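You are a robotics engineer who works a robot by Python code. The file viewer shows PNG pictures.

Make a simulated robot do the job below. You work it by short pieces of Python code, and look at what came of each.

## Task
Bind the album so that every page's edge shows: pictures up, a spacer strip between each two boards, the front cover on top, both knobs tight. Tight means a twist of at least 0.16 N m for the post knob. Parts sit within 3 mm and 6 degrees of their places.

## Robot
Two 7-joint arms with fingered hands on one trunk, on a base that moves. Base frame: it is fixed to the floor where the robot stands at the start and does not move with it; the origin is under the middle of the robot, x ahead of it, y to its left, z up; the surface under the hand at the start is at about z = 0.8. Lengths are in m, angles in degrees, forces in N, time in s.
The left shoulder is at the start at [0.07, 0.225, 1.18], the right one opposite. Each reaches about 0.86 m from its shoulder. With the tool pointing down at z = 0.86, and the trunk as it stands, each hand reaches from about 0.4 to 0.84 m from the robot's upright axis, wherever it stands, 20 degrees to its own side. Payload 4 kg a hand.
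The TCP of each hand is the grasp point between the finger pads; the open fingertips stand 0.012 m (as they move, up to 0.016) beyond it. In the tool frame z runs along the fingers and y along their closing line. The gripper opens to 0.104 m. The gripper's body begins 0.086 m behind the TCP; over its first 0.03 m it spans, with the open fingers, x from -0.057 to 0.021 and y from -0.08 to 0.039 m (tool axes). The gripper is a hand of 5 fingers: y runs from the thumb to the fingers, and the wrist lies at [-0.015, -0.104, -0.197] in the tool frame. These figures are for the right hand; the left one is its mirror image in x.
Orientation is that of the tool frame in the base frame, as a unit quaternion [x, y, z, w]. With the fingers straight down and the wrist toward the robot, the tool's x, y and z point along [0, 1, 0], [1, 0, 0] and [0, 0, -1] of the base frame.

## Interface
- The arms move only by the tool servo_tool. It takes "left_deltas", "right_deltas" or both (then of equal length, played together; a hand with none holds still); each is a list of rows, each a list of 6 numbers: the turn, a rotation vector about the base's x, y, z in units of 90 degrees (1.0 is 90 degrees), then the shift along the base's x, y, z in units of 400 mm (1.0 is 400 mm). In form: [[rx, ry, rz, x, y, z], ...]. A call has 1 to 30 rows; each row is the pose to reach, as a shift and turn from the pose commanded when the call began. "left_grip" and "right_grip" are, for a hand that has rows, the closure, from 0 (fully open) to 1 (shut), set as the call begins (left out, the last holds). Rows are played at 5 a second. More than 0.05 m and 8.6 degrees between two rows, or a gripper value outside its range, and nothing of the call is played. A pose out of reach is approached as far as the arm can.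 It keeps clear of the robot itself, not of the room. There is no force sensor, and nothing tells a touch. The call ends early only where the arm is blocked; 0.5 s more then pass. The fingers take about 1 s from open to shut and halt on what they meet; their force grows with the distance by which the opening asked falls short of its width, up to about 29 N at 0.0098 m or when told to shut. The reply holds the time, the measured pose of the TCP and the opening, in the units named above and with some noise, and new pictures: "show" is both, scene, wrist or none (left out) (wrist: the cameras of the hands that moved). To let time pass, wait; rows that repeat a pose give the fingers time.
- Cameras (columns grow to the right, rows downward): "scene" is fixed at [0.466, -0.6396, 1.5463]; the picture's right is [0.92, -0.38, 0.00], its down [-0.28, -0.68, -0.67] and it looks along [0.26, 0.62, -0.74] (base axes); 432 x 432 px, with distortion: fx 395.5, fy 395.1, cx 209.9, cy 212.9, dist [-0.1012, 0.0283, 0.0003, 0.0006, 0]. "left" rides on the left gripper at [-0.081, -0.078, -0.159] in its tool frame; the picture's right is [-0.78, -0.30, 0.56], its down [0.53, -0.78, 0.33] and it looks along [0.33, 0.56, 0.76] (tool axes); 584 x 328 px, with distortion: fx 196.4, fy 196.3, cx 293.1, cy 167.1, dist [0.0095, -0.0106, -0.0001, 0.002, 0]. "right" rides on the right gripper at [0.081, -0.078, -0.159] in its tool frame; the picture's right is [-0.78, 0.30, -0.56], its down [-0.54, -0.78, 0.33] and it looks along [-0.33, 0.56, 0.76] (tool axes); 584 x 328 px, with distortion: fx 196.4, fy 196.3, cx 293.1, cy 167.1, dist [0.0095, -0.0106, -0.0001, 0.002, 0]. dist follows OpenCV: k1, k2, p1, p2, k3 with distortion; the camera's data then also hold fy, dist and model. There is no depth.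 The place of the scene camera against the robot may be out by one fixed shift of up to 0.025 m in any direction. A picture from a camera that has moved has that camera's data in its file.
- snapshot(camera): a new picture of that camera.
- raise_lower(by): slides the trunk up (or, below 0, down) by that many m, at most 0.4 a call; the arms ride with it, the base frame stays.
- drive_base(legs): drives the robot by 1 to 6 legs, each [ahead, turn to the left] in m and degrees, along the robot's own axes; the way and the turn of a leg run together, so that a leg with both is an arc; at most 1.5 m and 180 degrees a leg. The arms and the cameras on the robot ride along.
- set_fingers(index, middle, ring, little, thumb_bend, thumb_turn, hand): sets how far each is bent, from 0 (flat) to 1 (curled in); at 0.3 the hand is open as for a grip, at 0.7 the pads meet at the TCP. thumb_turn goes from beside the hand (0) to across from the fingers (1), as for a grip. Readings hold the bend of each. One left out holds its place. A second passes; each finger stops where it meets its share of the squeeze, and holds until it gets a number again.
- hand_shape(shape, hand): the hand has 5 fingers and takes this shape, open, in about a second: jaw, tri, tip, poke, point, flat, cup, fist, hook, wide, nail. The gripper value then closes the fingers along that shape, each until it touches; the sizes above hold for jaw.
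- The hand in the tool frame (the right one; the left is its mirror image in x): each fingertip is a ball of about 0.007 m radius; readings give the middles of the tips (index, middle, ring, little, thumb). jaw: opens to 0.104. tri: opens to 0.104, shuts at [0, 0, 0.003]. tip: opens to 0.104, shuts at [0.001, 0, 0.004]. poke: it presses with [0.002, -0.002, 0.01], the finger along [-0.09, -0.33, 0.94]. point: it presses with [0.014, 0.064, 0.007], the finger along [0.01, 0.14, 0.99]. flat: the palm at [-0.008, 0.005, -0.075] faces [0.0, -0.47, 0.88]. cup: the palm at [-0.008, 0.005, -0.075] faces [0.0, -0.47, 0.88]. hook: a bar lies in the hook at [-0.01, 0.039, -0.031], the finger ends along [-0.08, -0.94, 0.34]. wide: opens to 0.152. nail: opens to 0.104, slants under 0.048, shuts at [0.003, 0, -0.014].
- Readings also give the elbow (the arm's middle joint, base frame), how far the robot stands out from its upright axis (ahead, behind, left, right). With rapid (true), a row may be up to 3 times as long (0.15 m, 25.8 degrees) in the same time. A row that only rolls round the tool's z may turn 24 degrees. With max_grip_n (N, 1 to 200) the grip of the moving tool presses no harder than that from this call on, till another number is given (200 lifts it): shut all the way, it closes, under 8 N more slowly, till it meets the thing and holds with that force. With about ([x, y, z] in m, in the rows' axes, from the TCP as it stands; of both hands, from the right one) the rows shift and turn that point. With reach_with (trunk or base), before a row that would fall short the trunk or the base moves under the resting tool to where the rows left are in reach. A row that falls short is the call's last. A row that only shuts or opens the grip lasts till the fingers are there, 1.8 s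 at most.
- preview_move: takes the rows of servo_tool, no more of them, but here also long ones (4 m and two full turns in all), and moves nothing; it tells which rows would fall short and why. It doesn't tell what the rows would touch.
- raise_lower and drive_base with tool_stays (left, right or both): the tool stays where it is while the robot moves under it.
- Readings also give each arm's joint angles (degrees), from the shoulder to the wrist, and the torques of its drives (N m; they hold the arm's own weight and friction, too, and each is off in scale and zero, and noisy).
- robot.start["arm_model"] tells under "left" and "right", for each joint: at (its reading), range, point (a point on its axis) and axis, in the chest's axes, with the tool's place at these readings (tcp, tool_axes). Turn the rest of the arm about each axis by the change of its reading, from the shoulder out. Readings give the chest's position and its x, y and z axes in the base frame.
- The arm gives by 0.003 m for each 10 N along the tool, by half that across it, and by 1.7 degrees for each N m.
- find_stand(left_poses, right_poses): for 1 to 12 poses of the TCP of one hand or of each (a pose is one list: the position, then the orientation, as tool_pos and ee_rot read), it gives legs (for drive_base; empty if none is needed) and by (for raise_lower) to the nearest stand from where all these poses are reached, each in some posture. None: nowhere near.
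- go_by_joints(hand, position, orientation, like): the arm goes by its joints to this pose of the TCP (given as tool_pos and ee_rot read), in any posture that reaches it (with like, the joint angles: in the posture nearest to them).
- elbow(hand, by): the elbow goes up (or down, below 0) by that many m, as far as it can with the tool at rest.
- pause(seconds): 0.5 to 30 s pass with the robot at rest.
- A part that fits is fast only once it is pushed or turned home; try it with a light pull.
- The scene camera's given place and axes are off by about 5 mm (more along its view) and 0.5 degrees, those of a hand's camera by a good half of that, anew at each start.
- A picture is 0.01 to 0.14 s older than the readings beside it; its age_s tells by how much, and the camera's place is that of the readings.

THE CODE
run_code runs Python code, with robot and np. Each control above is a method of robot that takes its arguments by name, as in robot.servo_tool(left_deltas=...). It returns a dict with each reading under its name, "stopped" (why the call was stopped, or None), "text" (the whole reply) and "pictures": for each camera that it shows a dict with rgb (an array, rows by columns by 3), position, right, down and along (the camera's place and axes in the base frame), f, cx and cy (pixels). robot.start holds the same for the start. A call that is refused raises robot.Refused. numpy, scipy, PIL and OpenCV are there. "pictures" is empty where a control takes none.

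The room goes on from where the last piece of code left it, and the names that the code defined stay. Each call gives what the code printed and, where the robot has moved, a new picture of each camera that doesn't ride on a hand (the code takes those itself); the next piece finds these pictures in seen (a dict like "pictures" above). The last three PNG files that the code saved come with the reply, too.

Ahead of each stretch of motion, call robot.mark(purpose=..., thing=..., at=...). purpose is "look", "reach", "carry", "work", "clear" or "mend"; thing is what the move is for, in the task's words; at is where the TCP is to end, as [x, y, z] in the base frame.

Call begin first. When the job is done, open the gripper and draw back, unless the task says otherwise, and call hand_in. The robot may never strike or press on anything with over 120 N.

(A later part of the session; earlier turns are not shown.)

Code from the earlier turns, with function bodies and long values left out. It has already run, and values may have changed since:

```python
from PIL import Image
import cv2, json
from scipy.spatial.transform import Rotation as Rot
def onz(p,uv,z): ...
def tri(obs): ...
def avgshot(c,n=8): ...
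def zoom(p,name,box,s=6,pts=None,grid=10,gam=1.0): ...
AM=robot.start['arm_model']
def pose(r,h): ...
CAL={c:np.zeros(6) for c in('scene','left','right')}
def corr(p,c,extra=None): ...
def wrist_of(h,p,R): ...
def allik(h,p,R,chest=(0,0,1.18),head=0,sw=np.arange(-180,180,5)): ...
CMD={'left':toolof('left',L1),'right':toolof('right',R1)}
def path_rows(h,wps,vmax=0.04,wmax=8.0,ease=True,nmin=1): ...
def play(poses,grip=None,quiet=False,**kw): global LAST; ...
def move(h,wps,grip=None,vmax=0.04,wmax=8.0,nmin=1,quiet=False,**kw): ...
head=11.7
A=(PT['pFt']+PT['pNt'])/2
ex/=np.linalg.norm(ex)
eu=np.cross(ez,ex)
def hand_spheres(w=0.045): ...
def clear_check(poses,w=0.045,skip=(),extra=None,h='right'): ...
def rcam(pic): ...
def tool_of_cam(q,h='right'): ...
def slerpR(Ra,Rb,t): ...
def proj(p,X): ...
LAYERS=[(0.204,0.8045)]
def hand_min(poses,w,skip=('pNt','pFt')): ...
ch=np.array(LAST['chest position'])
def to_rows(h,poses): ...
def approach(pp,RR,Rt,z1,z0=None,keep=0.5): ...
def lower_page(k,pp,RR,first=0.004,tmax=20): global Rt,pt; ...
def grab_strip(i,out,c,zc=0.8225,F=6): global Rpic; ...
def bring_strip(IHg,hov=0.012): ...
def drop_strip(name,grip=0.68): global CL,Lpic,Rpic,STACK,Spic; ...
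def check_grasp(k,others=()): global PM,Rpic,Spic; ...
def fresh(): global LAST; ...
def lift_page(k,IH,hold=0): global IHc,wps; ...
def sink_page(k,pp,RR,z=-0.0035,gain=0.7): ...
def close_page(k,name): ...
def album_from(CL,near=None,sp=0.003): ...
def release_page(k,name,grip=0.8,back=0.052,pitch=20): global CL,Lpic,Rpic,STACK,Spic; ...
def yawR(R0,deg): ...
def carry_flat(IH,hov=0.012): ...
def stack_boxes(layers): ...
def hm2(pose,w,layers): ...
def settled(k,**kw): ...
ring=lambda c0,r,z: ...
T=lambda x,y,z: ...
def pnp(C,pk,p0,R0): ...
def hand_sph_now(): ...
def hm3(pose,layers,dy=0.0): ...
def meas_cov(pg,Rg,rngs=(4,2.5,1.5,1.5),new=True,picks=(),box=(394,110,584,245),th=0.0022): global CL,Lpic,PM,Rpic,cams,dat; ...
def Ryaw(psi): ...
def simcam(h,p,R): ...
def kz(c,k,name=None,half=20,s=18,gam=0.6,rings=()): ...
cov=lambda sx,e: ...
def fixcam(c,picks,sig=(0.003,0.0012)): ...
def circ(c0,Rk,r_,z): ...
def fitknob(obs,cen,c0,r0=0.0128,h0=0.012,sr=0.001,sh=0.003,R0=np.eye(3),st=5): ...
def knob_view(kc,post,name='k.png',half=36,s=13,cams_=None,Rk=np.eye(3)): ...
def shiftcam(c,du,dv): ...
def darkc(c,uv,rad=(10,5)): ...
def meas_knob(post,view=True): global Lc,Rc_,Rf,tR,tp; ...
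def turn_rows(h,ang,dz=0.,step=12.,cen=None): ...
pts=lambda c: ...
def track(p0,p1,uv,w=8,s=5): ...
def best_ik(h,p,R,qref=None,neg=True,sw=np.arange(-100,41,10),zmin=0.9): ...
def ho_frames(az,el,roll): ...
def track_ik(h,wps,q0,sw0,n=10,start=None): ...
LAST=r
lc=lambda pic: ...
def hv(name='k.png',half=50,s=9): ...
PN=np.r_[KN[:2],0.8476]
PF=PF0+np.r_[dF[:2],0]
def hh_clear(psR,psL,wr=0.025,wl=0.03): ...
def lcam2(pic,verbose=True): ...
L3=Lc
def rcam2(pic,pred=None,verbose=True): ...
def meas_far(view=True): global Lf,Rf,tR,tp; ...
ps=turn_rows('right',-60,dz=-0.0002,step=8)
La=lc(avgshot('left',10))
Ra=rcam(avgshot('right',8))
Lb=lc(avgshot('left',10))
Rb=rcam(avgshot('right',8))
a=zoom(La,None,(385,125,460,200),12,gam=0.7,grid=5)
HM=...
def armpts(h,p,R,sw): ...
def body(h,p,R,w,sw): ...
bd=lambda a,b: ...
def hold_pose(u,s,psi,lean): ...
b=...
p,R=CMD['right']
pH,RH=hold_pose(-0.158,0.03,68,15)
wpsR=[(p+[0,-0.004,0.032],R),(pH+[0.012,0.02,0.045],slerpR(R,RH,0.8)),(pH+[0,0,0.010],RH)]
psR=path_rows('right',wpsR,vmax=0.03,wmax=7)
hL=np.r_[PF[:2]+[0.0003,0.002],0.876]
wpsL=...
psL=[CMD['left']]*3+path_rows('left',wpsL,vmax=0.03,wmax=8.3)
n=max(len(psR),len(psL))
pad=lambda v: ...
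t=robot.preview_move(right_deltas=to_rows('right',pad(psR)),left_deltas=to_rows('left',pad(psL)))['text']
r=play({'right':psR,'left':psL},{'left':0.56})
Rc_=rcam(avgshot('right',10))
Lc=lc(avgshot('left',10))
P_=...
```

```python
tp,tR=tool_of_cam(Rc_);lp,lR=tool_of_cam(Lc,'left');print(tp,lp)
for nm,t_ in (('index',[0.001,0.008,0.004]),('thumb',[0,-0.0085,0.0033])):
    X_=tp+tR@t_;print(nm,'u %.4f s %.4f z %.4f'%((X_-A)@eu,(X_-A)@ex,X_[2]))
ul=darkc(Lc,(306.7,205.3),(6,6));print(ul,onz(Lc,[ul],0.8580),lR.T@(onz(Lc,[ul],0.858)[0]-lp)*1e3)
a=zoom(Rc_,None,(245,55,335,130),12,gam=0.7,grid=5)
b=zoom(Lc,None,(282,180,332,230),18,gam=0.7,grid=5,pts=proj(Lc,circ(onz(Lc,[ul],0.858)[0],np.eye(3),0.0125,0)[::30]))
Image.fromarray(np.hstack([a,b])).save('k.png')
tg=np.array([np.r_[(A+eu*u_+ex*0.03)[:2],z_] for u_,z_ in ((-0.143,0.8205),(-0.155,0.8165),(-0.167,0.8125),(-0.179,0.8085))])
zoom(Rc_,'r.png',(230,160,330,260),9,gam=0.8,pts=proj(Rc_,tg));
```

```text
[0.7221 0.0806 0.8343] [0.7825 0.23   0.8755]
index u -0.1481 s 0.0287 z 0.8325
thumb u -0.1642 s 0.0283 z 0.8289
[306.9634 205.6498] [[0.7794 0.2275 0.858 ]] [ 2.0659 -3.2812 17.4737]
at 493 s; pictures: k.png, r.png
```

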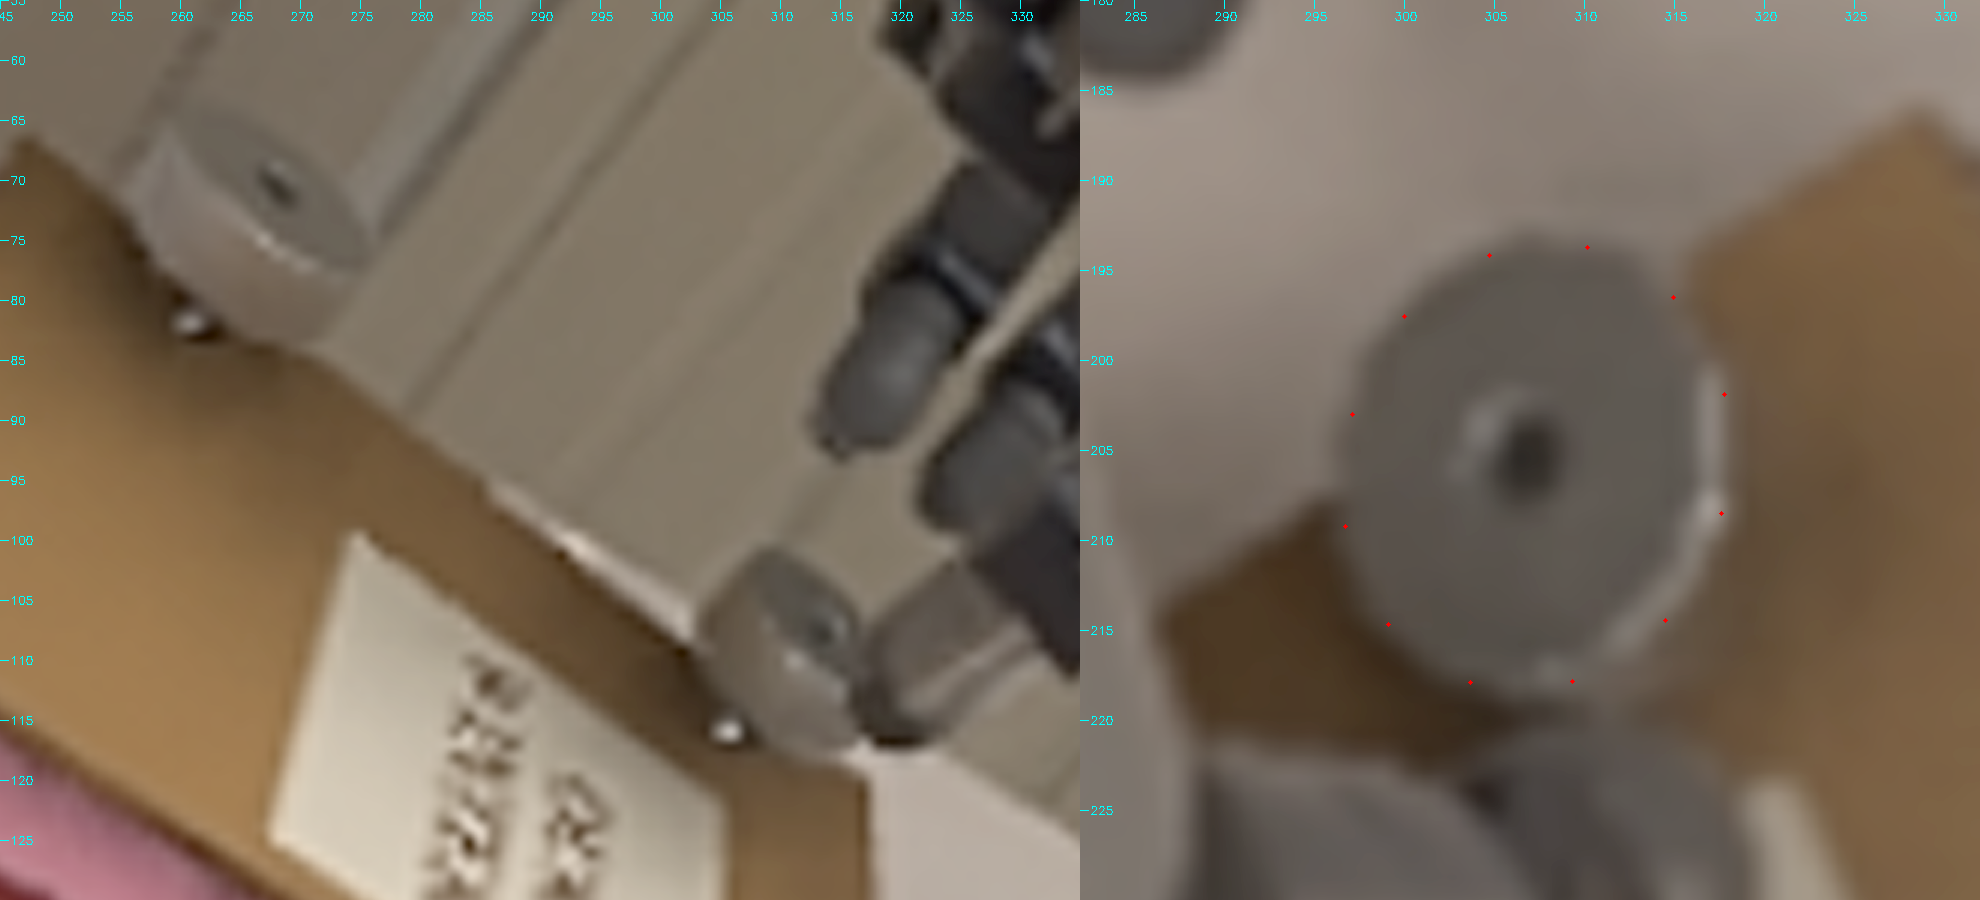

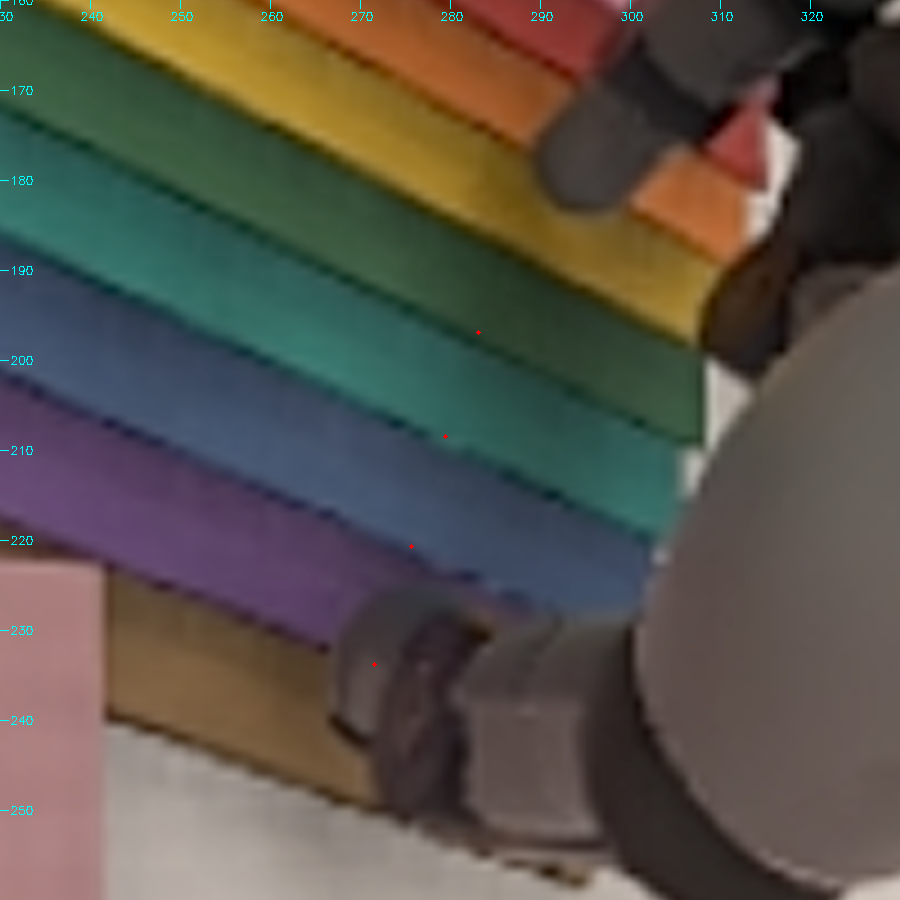

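```python
RH0=Rc_;TQR0=np.array(LAST['right_joint torques'])
p,R=CMD['right'];dR=np.r_[-0.0012*eu[:2],-0.012]
psR=[(p+dR*np.array([min(1,3*t),min(1,3*t),t]),R) for t in (0.03,0.12,0.35,0.6,0.8,0.93,1.0)]
pl_,Rl_=CMD['left'];dL=lR@np.array([0.00207,-0.0028,0.018]);print(dL*1e3)
dL[:2]*=0.6
psL=[(pl_+dL*np.array([min(1,2.5*t),min(1,2.5*t),t]),Rl_) for t in (0.08,0.25,0.45,0.65,0.82,0.94,1.0)]
r=play({'right':psR,'left':psL},{'right':0.98})
print(r['right_fingertips'],r['right_joint torques'],np.array(r['right_joint torques'])-TQR0,r['left_joint torques'])
Rc_=rcam(avgshot('right',10));Lc=lc(avgshot('left',10));lp,lR=tool_of_cam(Lc,'left')
ul=darkc(Lc,(296,203),(8,8));print(ul,lp,onz(Lc,[ul],0.8580),lR.T@(onz(Lc,[ul],0.858)[0]-lp)*1e3)
a=zoom(Rc_,None,(235,55,345,230),5.5,gam=0.7,grid=10)
b=zoom(Lc,None,(255,160,335,245),962/85,gam=0.7,grid=10)
h_=min(a.shape[0],b.shape[0]);Image.fromarray(np.hstack([a[:h_],b[:h_]])).save('k.png')
```

```text
[ -2.8974  -2.0163 -17.9907]
t 494.4 stopped=None
 right p=[0.7232 0.082  0.8286] dp=[0.3 2.  5.8] dR=[ 0.43 -0.17 -0.35] w=0.0043 q=[85.6, 35.4, -118.0, 90.7, 77.4, -7.2, 8.9] elbow=[0.5643, -0.3051, 1.1477]
 left p=[0.778  0.2284 0.8591] dp=[0.2 1.6 1.1] dR=[-0.23  0.04  0.08] w=0.0449 q=[64.8, 1.3, -64.4, 55.1, 19.0, -102.2, 99.9] elbow=[0.4656, 0.3009, 1.0446]
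[[0.0025, 0.008, 0.0039], [-0.0092, -0.0033, -0.0484], [-0.0248, -0.0072, -0.0554], [-0.0353, -0.0079, -0.0626], [0.0012, -0.0061, 0.0022]] [13.49, 0.85, 3.74, -0.28, -0.08, -0.62, -0.16] [-3.74  1.14 -3.79 -0.22 -0.06 -1.61 -0.17] [19.94, -2.88, 3.65, 2.86, -0.94, -0.04, 0.21]
[299.7694 198.0459] [0.778  0.2275 0.8587] [[0.779  0.2269 0.858 ]] [-1.1305 -0.2295  0.7281]
at 494 s; pictures: scene, k.png
```

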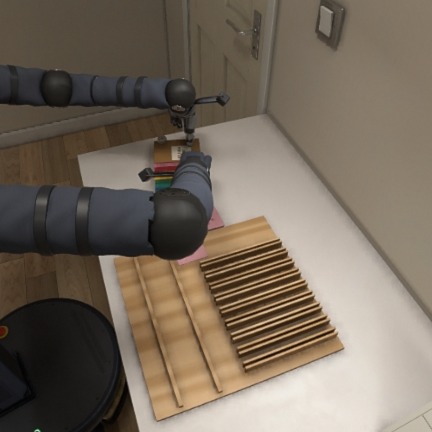

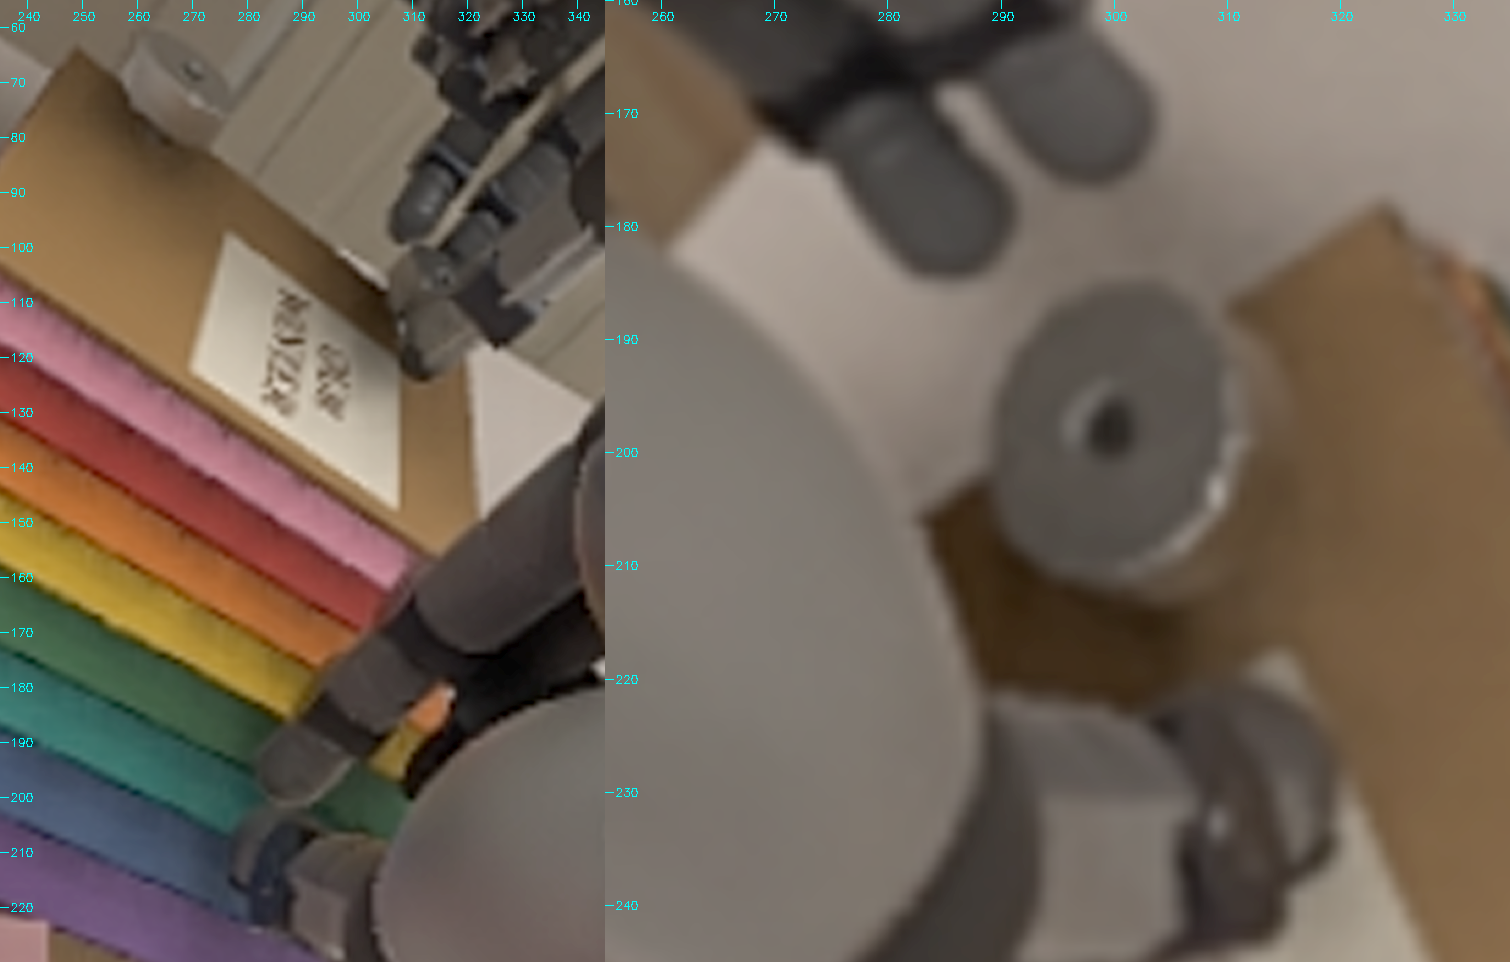

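```python
RREF=Rc_
def knob_side(c,ref,uv,w=4):
    """shift of the knob and of the cover's marks in the steadying hand's camera"""
    return [(track(ref,c,u_,w=w_)[0]-u_).round(2) for u_,w_ in ((uv,w),((276,100),6),((270,122),6),((290,120),8),((250,66),6))]
def stroke_rows(c,psi0,psi1,z0,z1,step=12.,p0=None):
    n=int(np.ceil(abs(psi1-psi0)/step))+1;w=np.ones(n);w[0]=w[-1]=0.5;s=np.cumsum(w)/w.sum();p0=CMD['left'][0] if p0 is None else p0
    out=[]
    for t in s:
        R_=Ryaw(psi0+(psi1-psi0)*t);k=min(1,4*t)
        out.append((np.r_[p0[:2]*(1-k)+k*(c[:2]+0.0005*R_[:2,1]),z0+(z1-z0)*t],R_))
    return out
KF=np.array([0.7789,0.2269,0.858])
ps=stroke_rows(KF,70,-70,CMD['left'][0][2],0.8563)
t=robot.preview_move(left_deltas=to_rows('left',ps))['text'];print(len(ps),t[:40]);assert t.startswith('every')
robot.mark(purpose='work',thing='screw the far knob down, clockwise',at=[float(x) for x in ps[-1][0]])
r=play({'left':[CMD['left']]},{'left':1.0},max_grip_n=12);print(r['left_fingertips'],r['left_joint torques'])
r=play({'left':ps});print(r['left_fingertips'],r['left_joint torques'],r['right_joint torques'],r['right_tool_pos'])
Rc_=rcam(avgshot('right',10));Lc=lc(avgshot('left',10));lp,lR=tool_of_cam(Lc,'left')
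ul=darkc(Lc,(298,199),(8,8));print(ul,lp)
def sview(name='k.png'):
    a=zoom(Rc_,None,(240,55,340,140),10,gam=0.7,grid=10);b=zoom(Lc,None,(255,160,345,245),10,gam=0.7,grid=10)
    Image.fromarray(np.hstack([a,b])).save(name)
sview();print(knob_side(Rc_,RREF,(270,68)))
```

```text
13 every row is in reach
left fingertips at
t 497.2 stopped=None
 left p=[0.7784 0.2277 0.8586] dp=[0.6 0.9 0.6] dR=[-0.23  0.04  0.08] w=0.0184 q=[64.8, 1.2, -64.4, 54.9, 19.0, -102.1, 99.8] elbow=[0.4638, 0.3016, 1.0451]
[[-0.0083, 0.0161, 0.0037], [0.0105, 0.014, 0.0019], [0.0247, -0.0065, -0.0649], [0.0374, -0.0053, -0.0702], [0.0003, -0.017, 0.0032]] [19.8, -1.58, 3.6, 2.41, -1.57, 0.3, 0.34]
t 500.7 stopped=None
 left p=[0.7811 0.2281 0.8587] dp=[2.  1.7 2.4] dR=[-0.25  0.07 -0.08] w=0.0185 q=[68.4, 14.2, -61.1, 41.9, 92.3, -71.2, -65.1] elbow=[0.451, 0.3744, 1.0688]
[[-0.0083, 0.0161, 0.0037], [0.009, 0.0134, 0.0029], [0.0253, -0.0041, -0.0649], [0.0366, -0.0058, -0.0707], [0.0012, -0.0159, 0.0033]] [18.34, -1.19, 3.46, 2.67, 1.01, -0.23, 0.21] [13.24, 0.23, 4.14, -0.91, -0.24, -0.42, -0.12] [0.723, 0.0821, 0.8275]
[299.1917 196.692 ] [0.7807 0.2299 0.8587]
[array([2.09, 1.26]), array([1.66, 0.36]), array([1.34, 0.03]), array([1.11, 0.16]), array([10.15,  7.94])]
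at 501 s; pictures: scene, k.png
```

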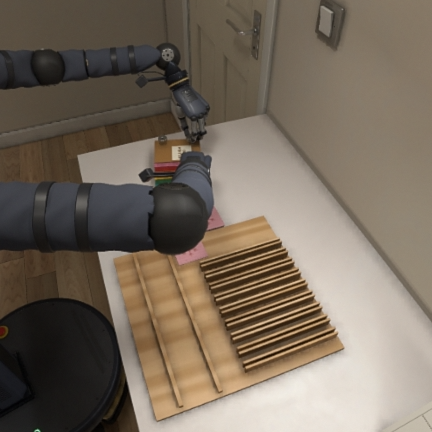

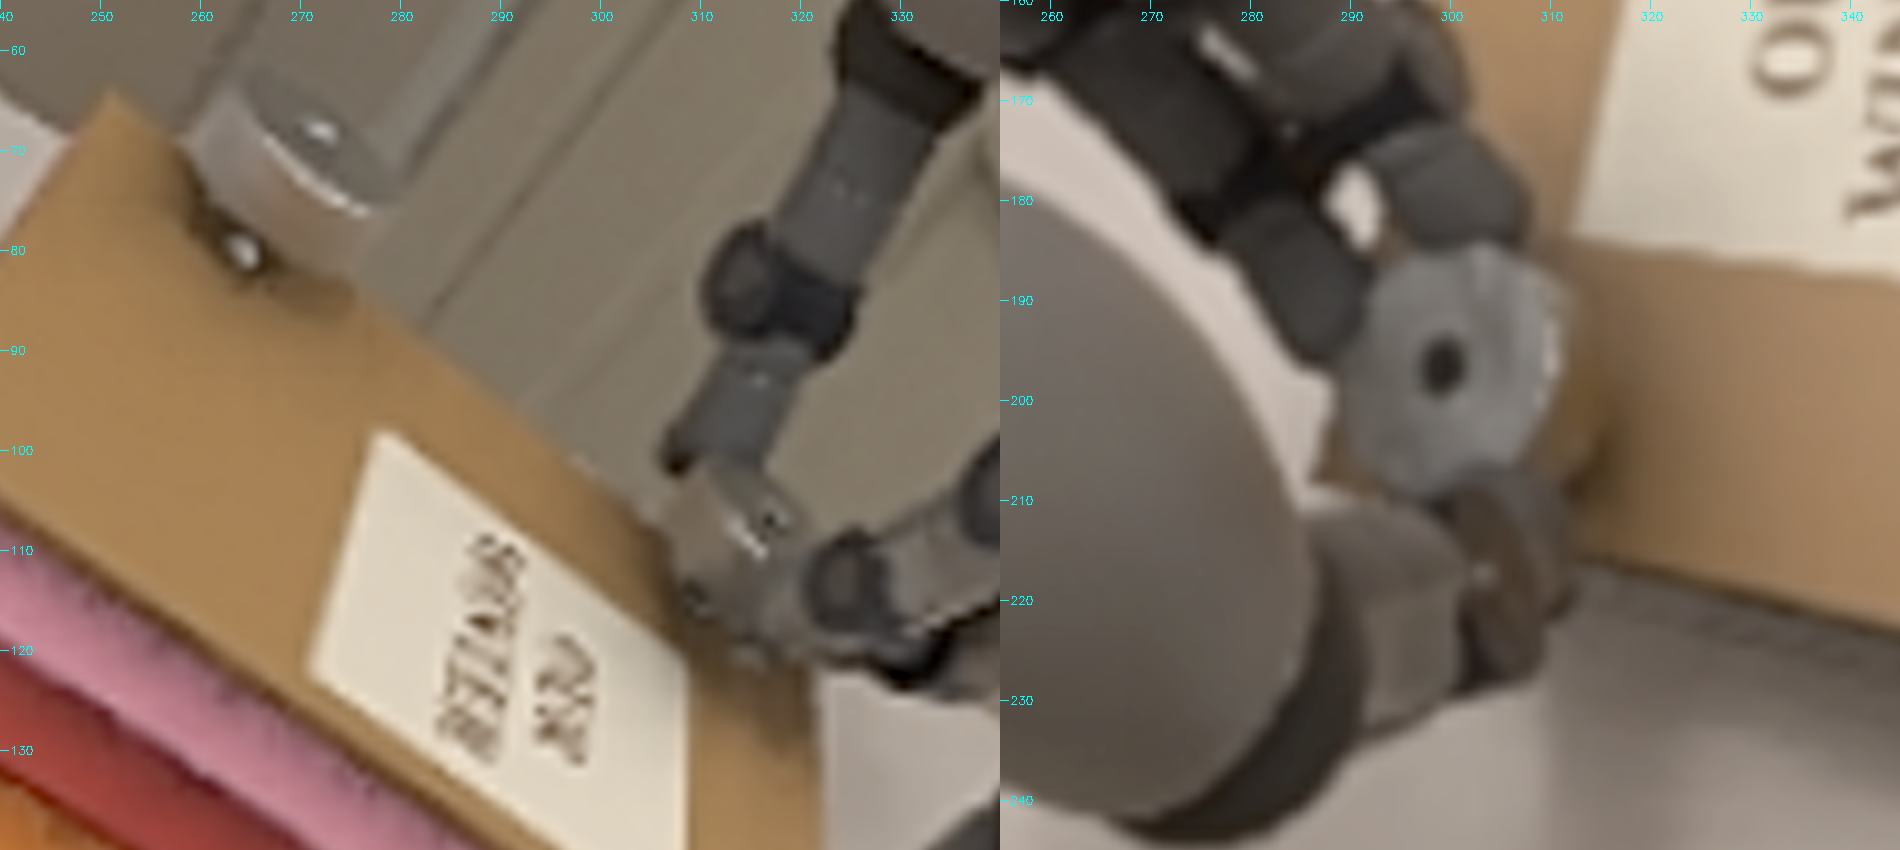

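```python
Rs1,Ls1=Rc_,Lc
ur=darkc(Rc_,(316.8,106.8),(3,3));X,res=tri([(Rc_,ur),(Lc,ul)]);print('knob top',X,res,ur)
Xl,res=tri([(Rc_,(309.0,121.0)),(Lc,(312.3,183.6))]);print('label corner',Xl,res,'height',(X[2]-Xl[2])*1e3)
KF=X.copy()
def lerr(psi): return np.array([np.interp(psi,[-70,70],[0.0016,0.0005]),np.interp(psi,[-70,70],[0.0015,0.0012]),0])
def yaw_rows(c,psi0,psi1,z0,z1,step,err=lerr,blend=4):
    n=int(np.ceil(abs(psi1-psi0)/step))+1;w=np.ones(n);w[0]=w[-1]=0.5;s=np.cumsum(w)/w.sum();p0=CMD['left'][0];out=[]
    at=lambda a:c[:2]+0.0005*Ryaw(a)[:2,1]-err(a)[:2]
    d0=p0[:2]-at(psi0)
    for t in s:
        a=psi0+(psi1-psi0)*t;out.append((np.r_[at(a)+d0*(1-min(1,blend*t)),z0+(z1-z0)*t],Ryaw(a)))
    return out
def cycle(c,hi,lo,z,dz,F=12,step=14,err=lerr,quiet=True):
    cur=np.degrees(np.arctan2(CMD['left'][1][1,1],CMD['left'][1][0,1]))
    ps=[CMD['left']]+yaw_rows(c,cur,hi,CMD['left'][0][2],z,20,err)
    r=play({'left':ps},{'left':0.58},quiet=True);p_=pose(r,'left')[0];print('back',((p_-CMD['left'][0])*1e3).round(1),'vs knob',((p_-c)*1e3).round(1),r['left_joint torques'])
    r=play({'left':[CMD['left']]},{'left':1.0},quiet=True,max_grip_n=F)
    r=play({'left':yaw_rows(c,hi,lo,z,z-dz,step,err)},quiet=True);p_=pose(r,'left')[0]
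    print('t',r['t'],'end',p_,((p_-CMD['left'][0])*1e3).round(1),'dR',np.degrees(Rot.from_matrix(pose(r,'left')[1]@CMD['left'][1].T).as_rotvec()).round(2),r['left_joint angles'],r['left_joint torques'],'tips',[r['left_fingertips'][i] for i in (0,1,4)],'R',r['right_joint torques'])
    return r
r=cycle(KF,70,-70,0.8565,0.001)
Rc_=rcam(avgshot('right',10));Lc=lc(avgshot('left',10))
def height(Rc_,Lc,R0,L0,kr,kl,lr,ll):
    ur=track(R0,Rc_,(int(round(kr[0])),int(round(kr[1]))),w=4,s=4);ur=ur[0]+np.array(kr)-np.round(kr);ul=darkc(Lc,kl,(7,7))
    a=track(R0,Rc_,(int(round(lr[0]))-3,int(round(lr[1]))+3),w=5,s=4)[0]+np.array(lr)-np.round(lr)+[3,-3];b=track(L0,Lc,(int(round(ll[0])),int(round(ll[1]))),w=5,s=5)[0]+np.array(ll)-np.round(ll)
    X,r1=tri([(Rc_,ur),(Lc,ul)]);Xl,r2=tri([(Rc_,a),(Lc,b)]);print('knob',X,'label',Xl,'height %.2f'%((X[2]-Xl[2])*1e3),'px',ur.round(2),a.round(2),ul.round(2),b.round(2),r1[0],r2[0]);return X
KR1,KL1=ur,ul
KF=height(Rc_,Lc,Rs1,Ls1,KR1,KL1,(309.0,121.0),(312.3,183.6));sview()
```

```text
knob top [0.782  0.2273 0.8543] [array([0.27, 0.04]), array([0.38, 0.13])] [316.8021 107.6714]
label corner [0.7755 0.2105 0.8387] [array([0.04, 0.01]), array([0.05, 0.02])] height 15.587586497742834
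back [-0.   2.1  0. ] vs knob [-0.3  1.4  2.2] [19.84, -3.22, 3.35, 2.64, -0.81, -0.04, 0.18]
t 508.9 end [0.7828 0.2251 0.8563] [ 2.2 -0.2  0.8] dR [-0.26 -0.51 -0.19] [68.4, 14.3, -61.4, 42.4, 92.7, -70.6, -65.2] [21.68, 0.66, 4.19, 1.64, 0.23, 1.04, 0.05] tips [[-0.0087, 0.0142, 0.0038], [0.0093, 0.0121, 0.0043], [-0.0015, -0.0193, 0.0032]] R [13.38, 0.0, 3.82, -0.54, -0.12, -0.4, -0.09]
knob [0.7812 0.2264 0.8553] label [0.7757 0.2091 0.8391] height 16.11 px [316.38 107.22] [309.27 121.37] [298.65 198.7 ] [312.08 185.16] [0.96 0.12] [0.31 0.05]
at 509 s; pictures: scene, k.png
```

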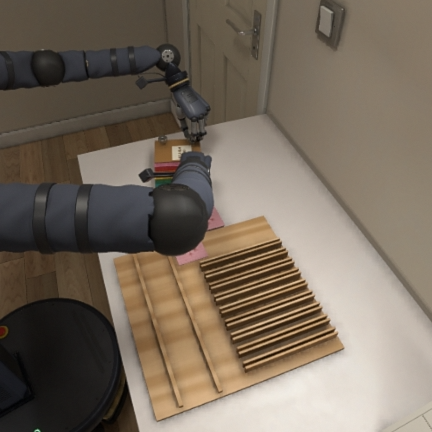

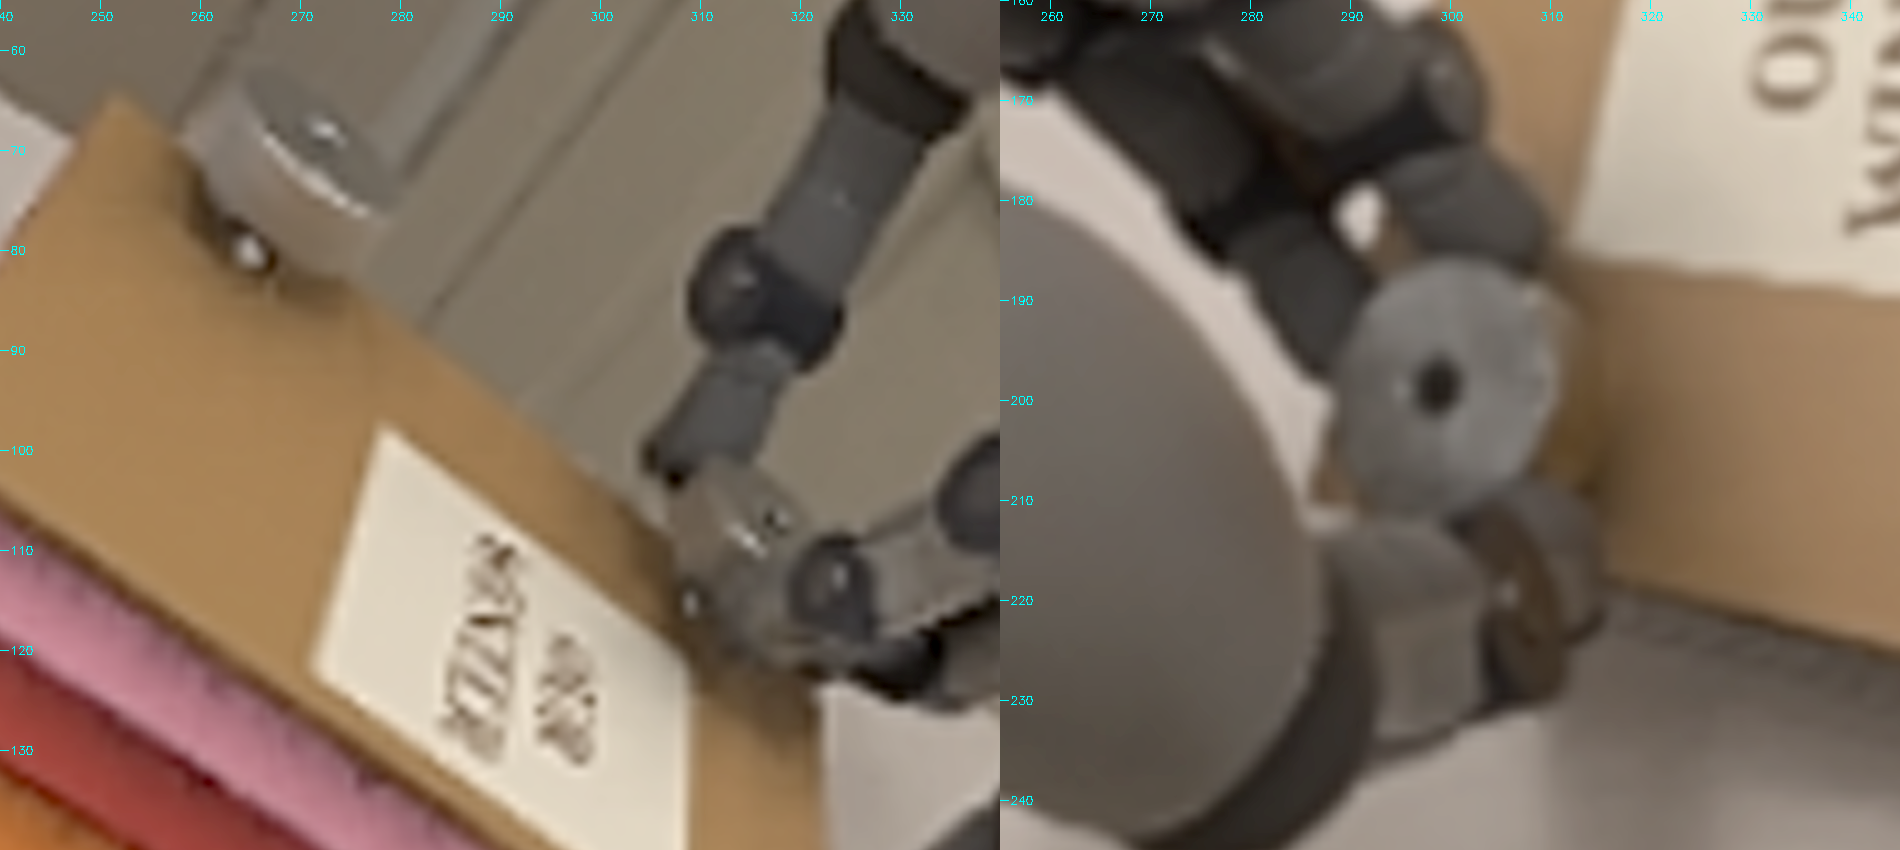

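```python
Rc_=rcam(avgshot('right',30));Lc=lc(avgshot('left',16));Rs2,Ls2=Rc_,Lc
def rel(c,lr): 
    x0,y0=lr[0]-12,lr[1]-26
    return zoom(c,None,(x0,y0,x0+30,y0+30),21,gam=0.6,grid=0)
lr0=(305.5,121.6)
Image.fromarray(np.hstack([rel(RH0,lr0),rel(Rs1,(309.0,121.0)),rel(Rs2,(309.27,121.37))])).save('k.png')
rl=lambda c,l:zoom(c,None,(l[0]-30,l[1]-6,l[0]+10,l[1]+34),20,gam=0.7,grid=0)
Image.fromarray(np.hstack([rl(Ls1,(312.3,183.6)),rl(Ls2,(312.08,185.16))])).save('l.png')
print(proj(Rc_,[KF*[1,1,0]+[0,0,z] for z in (0.8395,0.853,0.858)]),proj(Lc,[KF*[1,1,0]+[0,0,z] for z in (0.8395,0.853,0.858)]))
```

```text
[[309.9958 114.7896]
 [316.2601 108.4384]
 [318.6705 105.9948]] [[308.3657 202.4033]
 [301.2986 199.6527]
 [298.4846 198.5576]]
at 509 s; pictures: k.png, l.png
```

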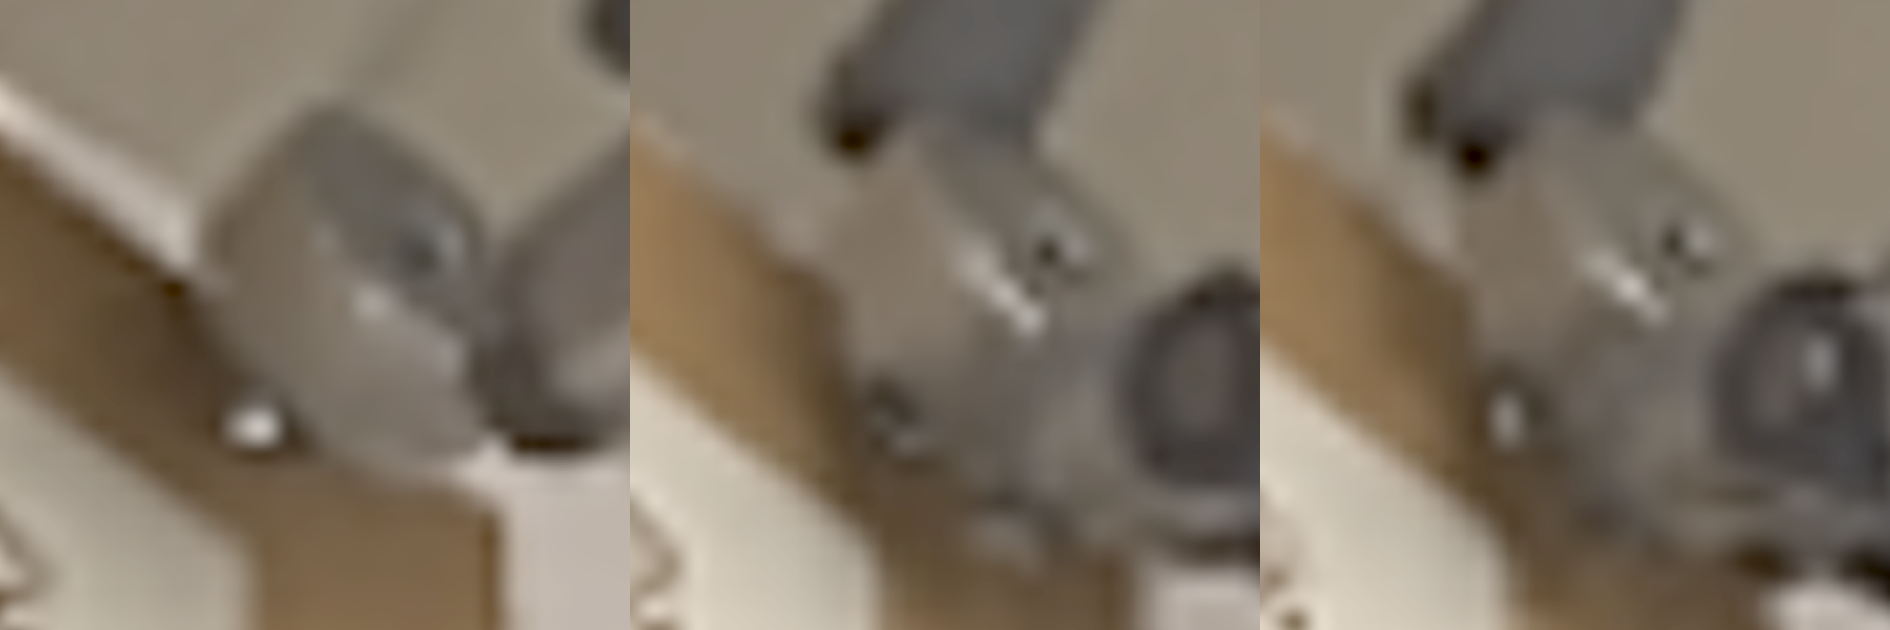

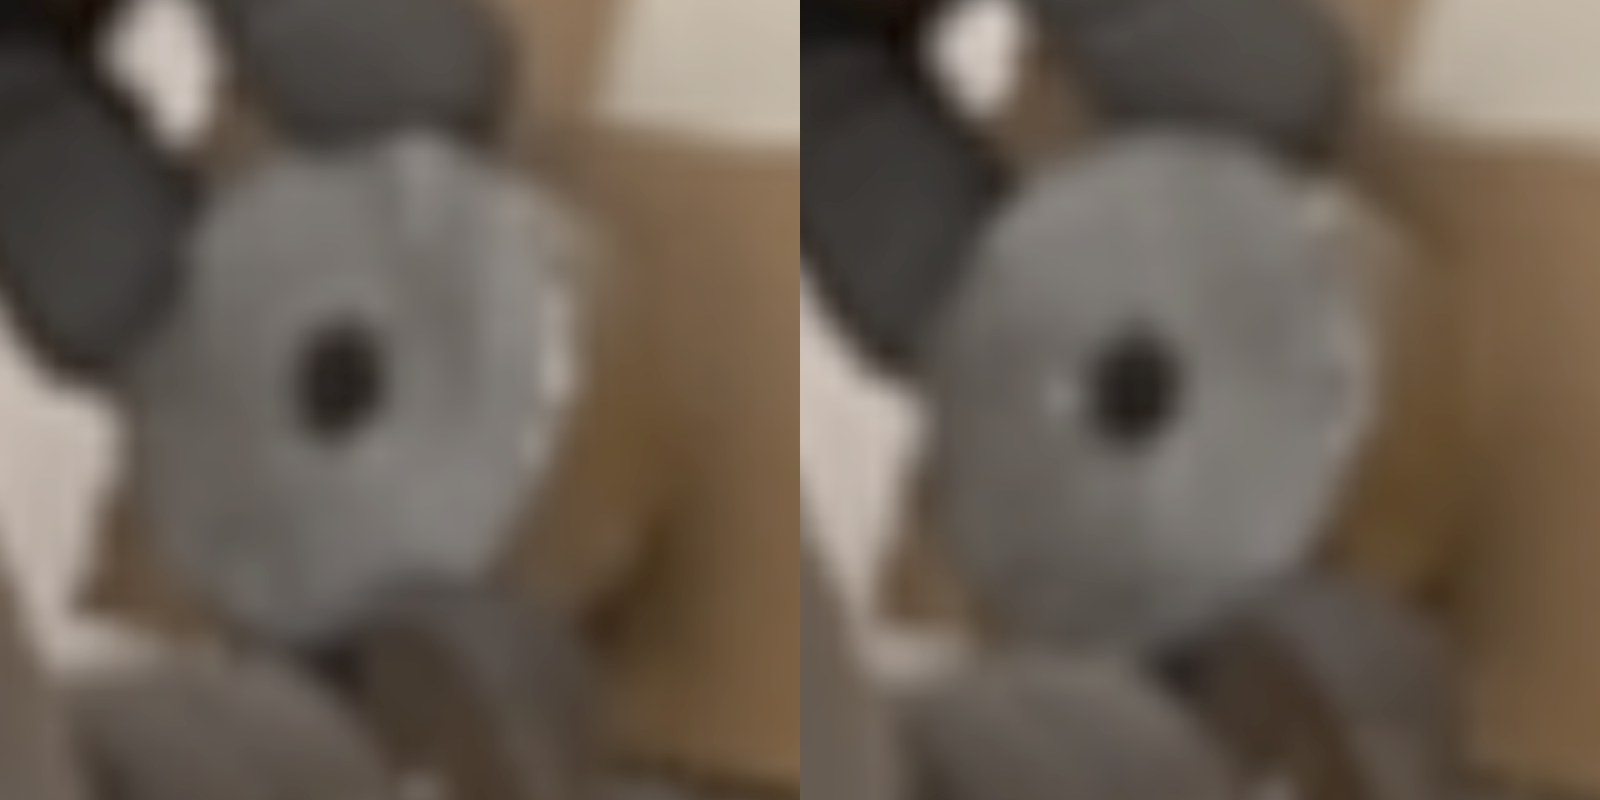

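```python
KF=np.array([0.7818,0.2266,0.857])
def lerr(psi): return np.array([np.interp(psi,[-70,70],[0.0019,0.0002]),np.interp(psi,[-70,70],[0.0005,0.0016]),0])
t=robot.preview_move(left_deltas=to_rows('left',yaw_rows(KF,-70,82,0.8555,0.856,20,lerr)+[(CMD['left'][0],Ryaw(a)) for a in (60,30,0,-30,-60,-76)]))['text'];print(t[:200])
if t.startswith('every'):
    for k in range(2): r=cycle(KF,82,-76,0.8555,0.0015,step=18,err=lerr)
    Rc_=rcam(avgshot('right',24));Lc=lc(avgshot('left',12));Rs3,Ls3=Rc_,Lc
    X=height(Rc_,Lc,Rs1,Ls1,KR1,KL1,(309.0,121.0),(312.3,183.6))
    l3=track(Rs1,Rc_,(306,124),w=5,s=4)[0]+[3,-3]
    Image.fromarray(np.hstack([rel(Rs1,(309.0,121.0)),rel(Rs2,(309.27,121.37)),rel(Rs3,l3)])).save('l.png');sview()
```

```text
every row is in reach
left fingertips at the last pose, as now bent (base frame): [[0.777, 0.211, 0.852], [0.794, 0.217, 0.852], [0.806, 0.237, 0.921], [0.817, 0.241, 0.927], [0.777, 0.245, 0.853]]
back [2.2 2.1 0.5] vs knob [ 2.1  1.  -1. ] [20.41, -2.86, 3.06, 2.19, -0.87, -0.31, 0.2]
t 516.6 end [0.7808 0.2253 0.8564] [ 0.8 -0.3  2.4] dR [ 0.14 -0.21 -0.11] [72.4, 12.2, -70.0, 35.2, 102.6, -72.1, -74.1] [21.2, 0.31, 3.38, 0.22, 0.05, 0.88, 0.08] tips [[-0.0093, 0.0117, 0.0033], [0.0075, 0.0154, 0.0036], [-0.0023, -0.0164, 0.0024]] R [13.01, -0.04, 3.59, 0.19, -0.05, -0.37, -0.09]
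back [2.7 0.  0. ] vs knob [ 2.6 -1.1 -1.5] [19.6, -2.76, 3.11, 1.19, -0.96, -0.17, 0.22]
t 525.2 end [0.7812 0.2255 0.856 ] [ 1.2 -0.1  2. ] dR [-0.34 -0.04 -0.11] [72.8, 12.2, -71.7, 34.8, 104.6, -71.5, -74.6] [21.29, -0.2, 3.59, 0.73, 0.28, 0.4, 0.2] tips [[-0.0092, 0.0127, 0.0044], [0.0093, 0.015, 0.005], [0.0, -0.0172, 0.0037]] R [13.5, 0.21, 4.25, -0.65, -0.16, -0.26, -0.12]
knob [0.7802 0.2275 0.8573] label [0.7769 0.2083 0.8383] height 18.99 px [315.76 104.91] [309.94 122.17] [296.74 198.47] [309.94 184.71] [2.07 0.25] [0.12 0.02]
at 525 s; pictures: scene, l.png, k.png
```

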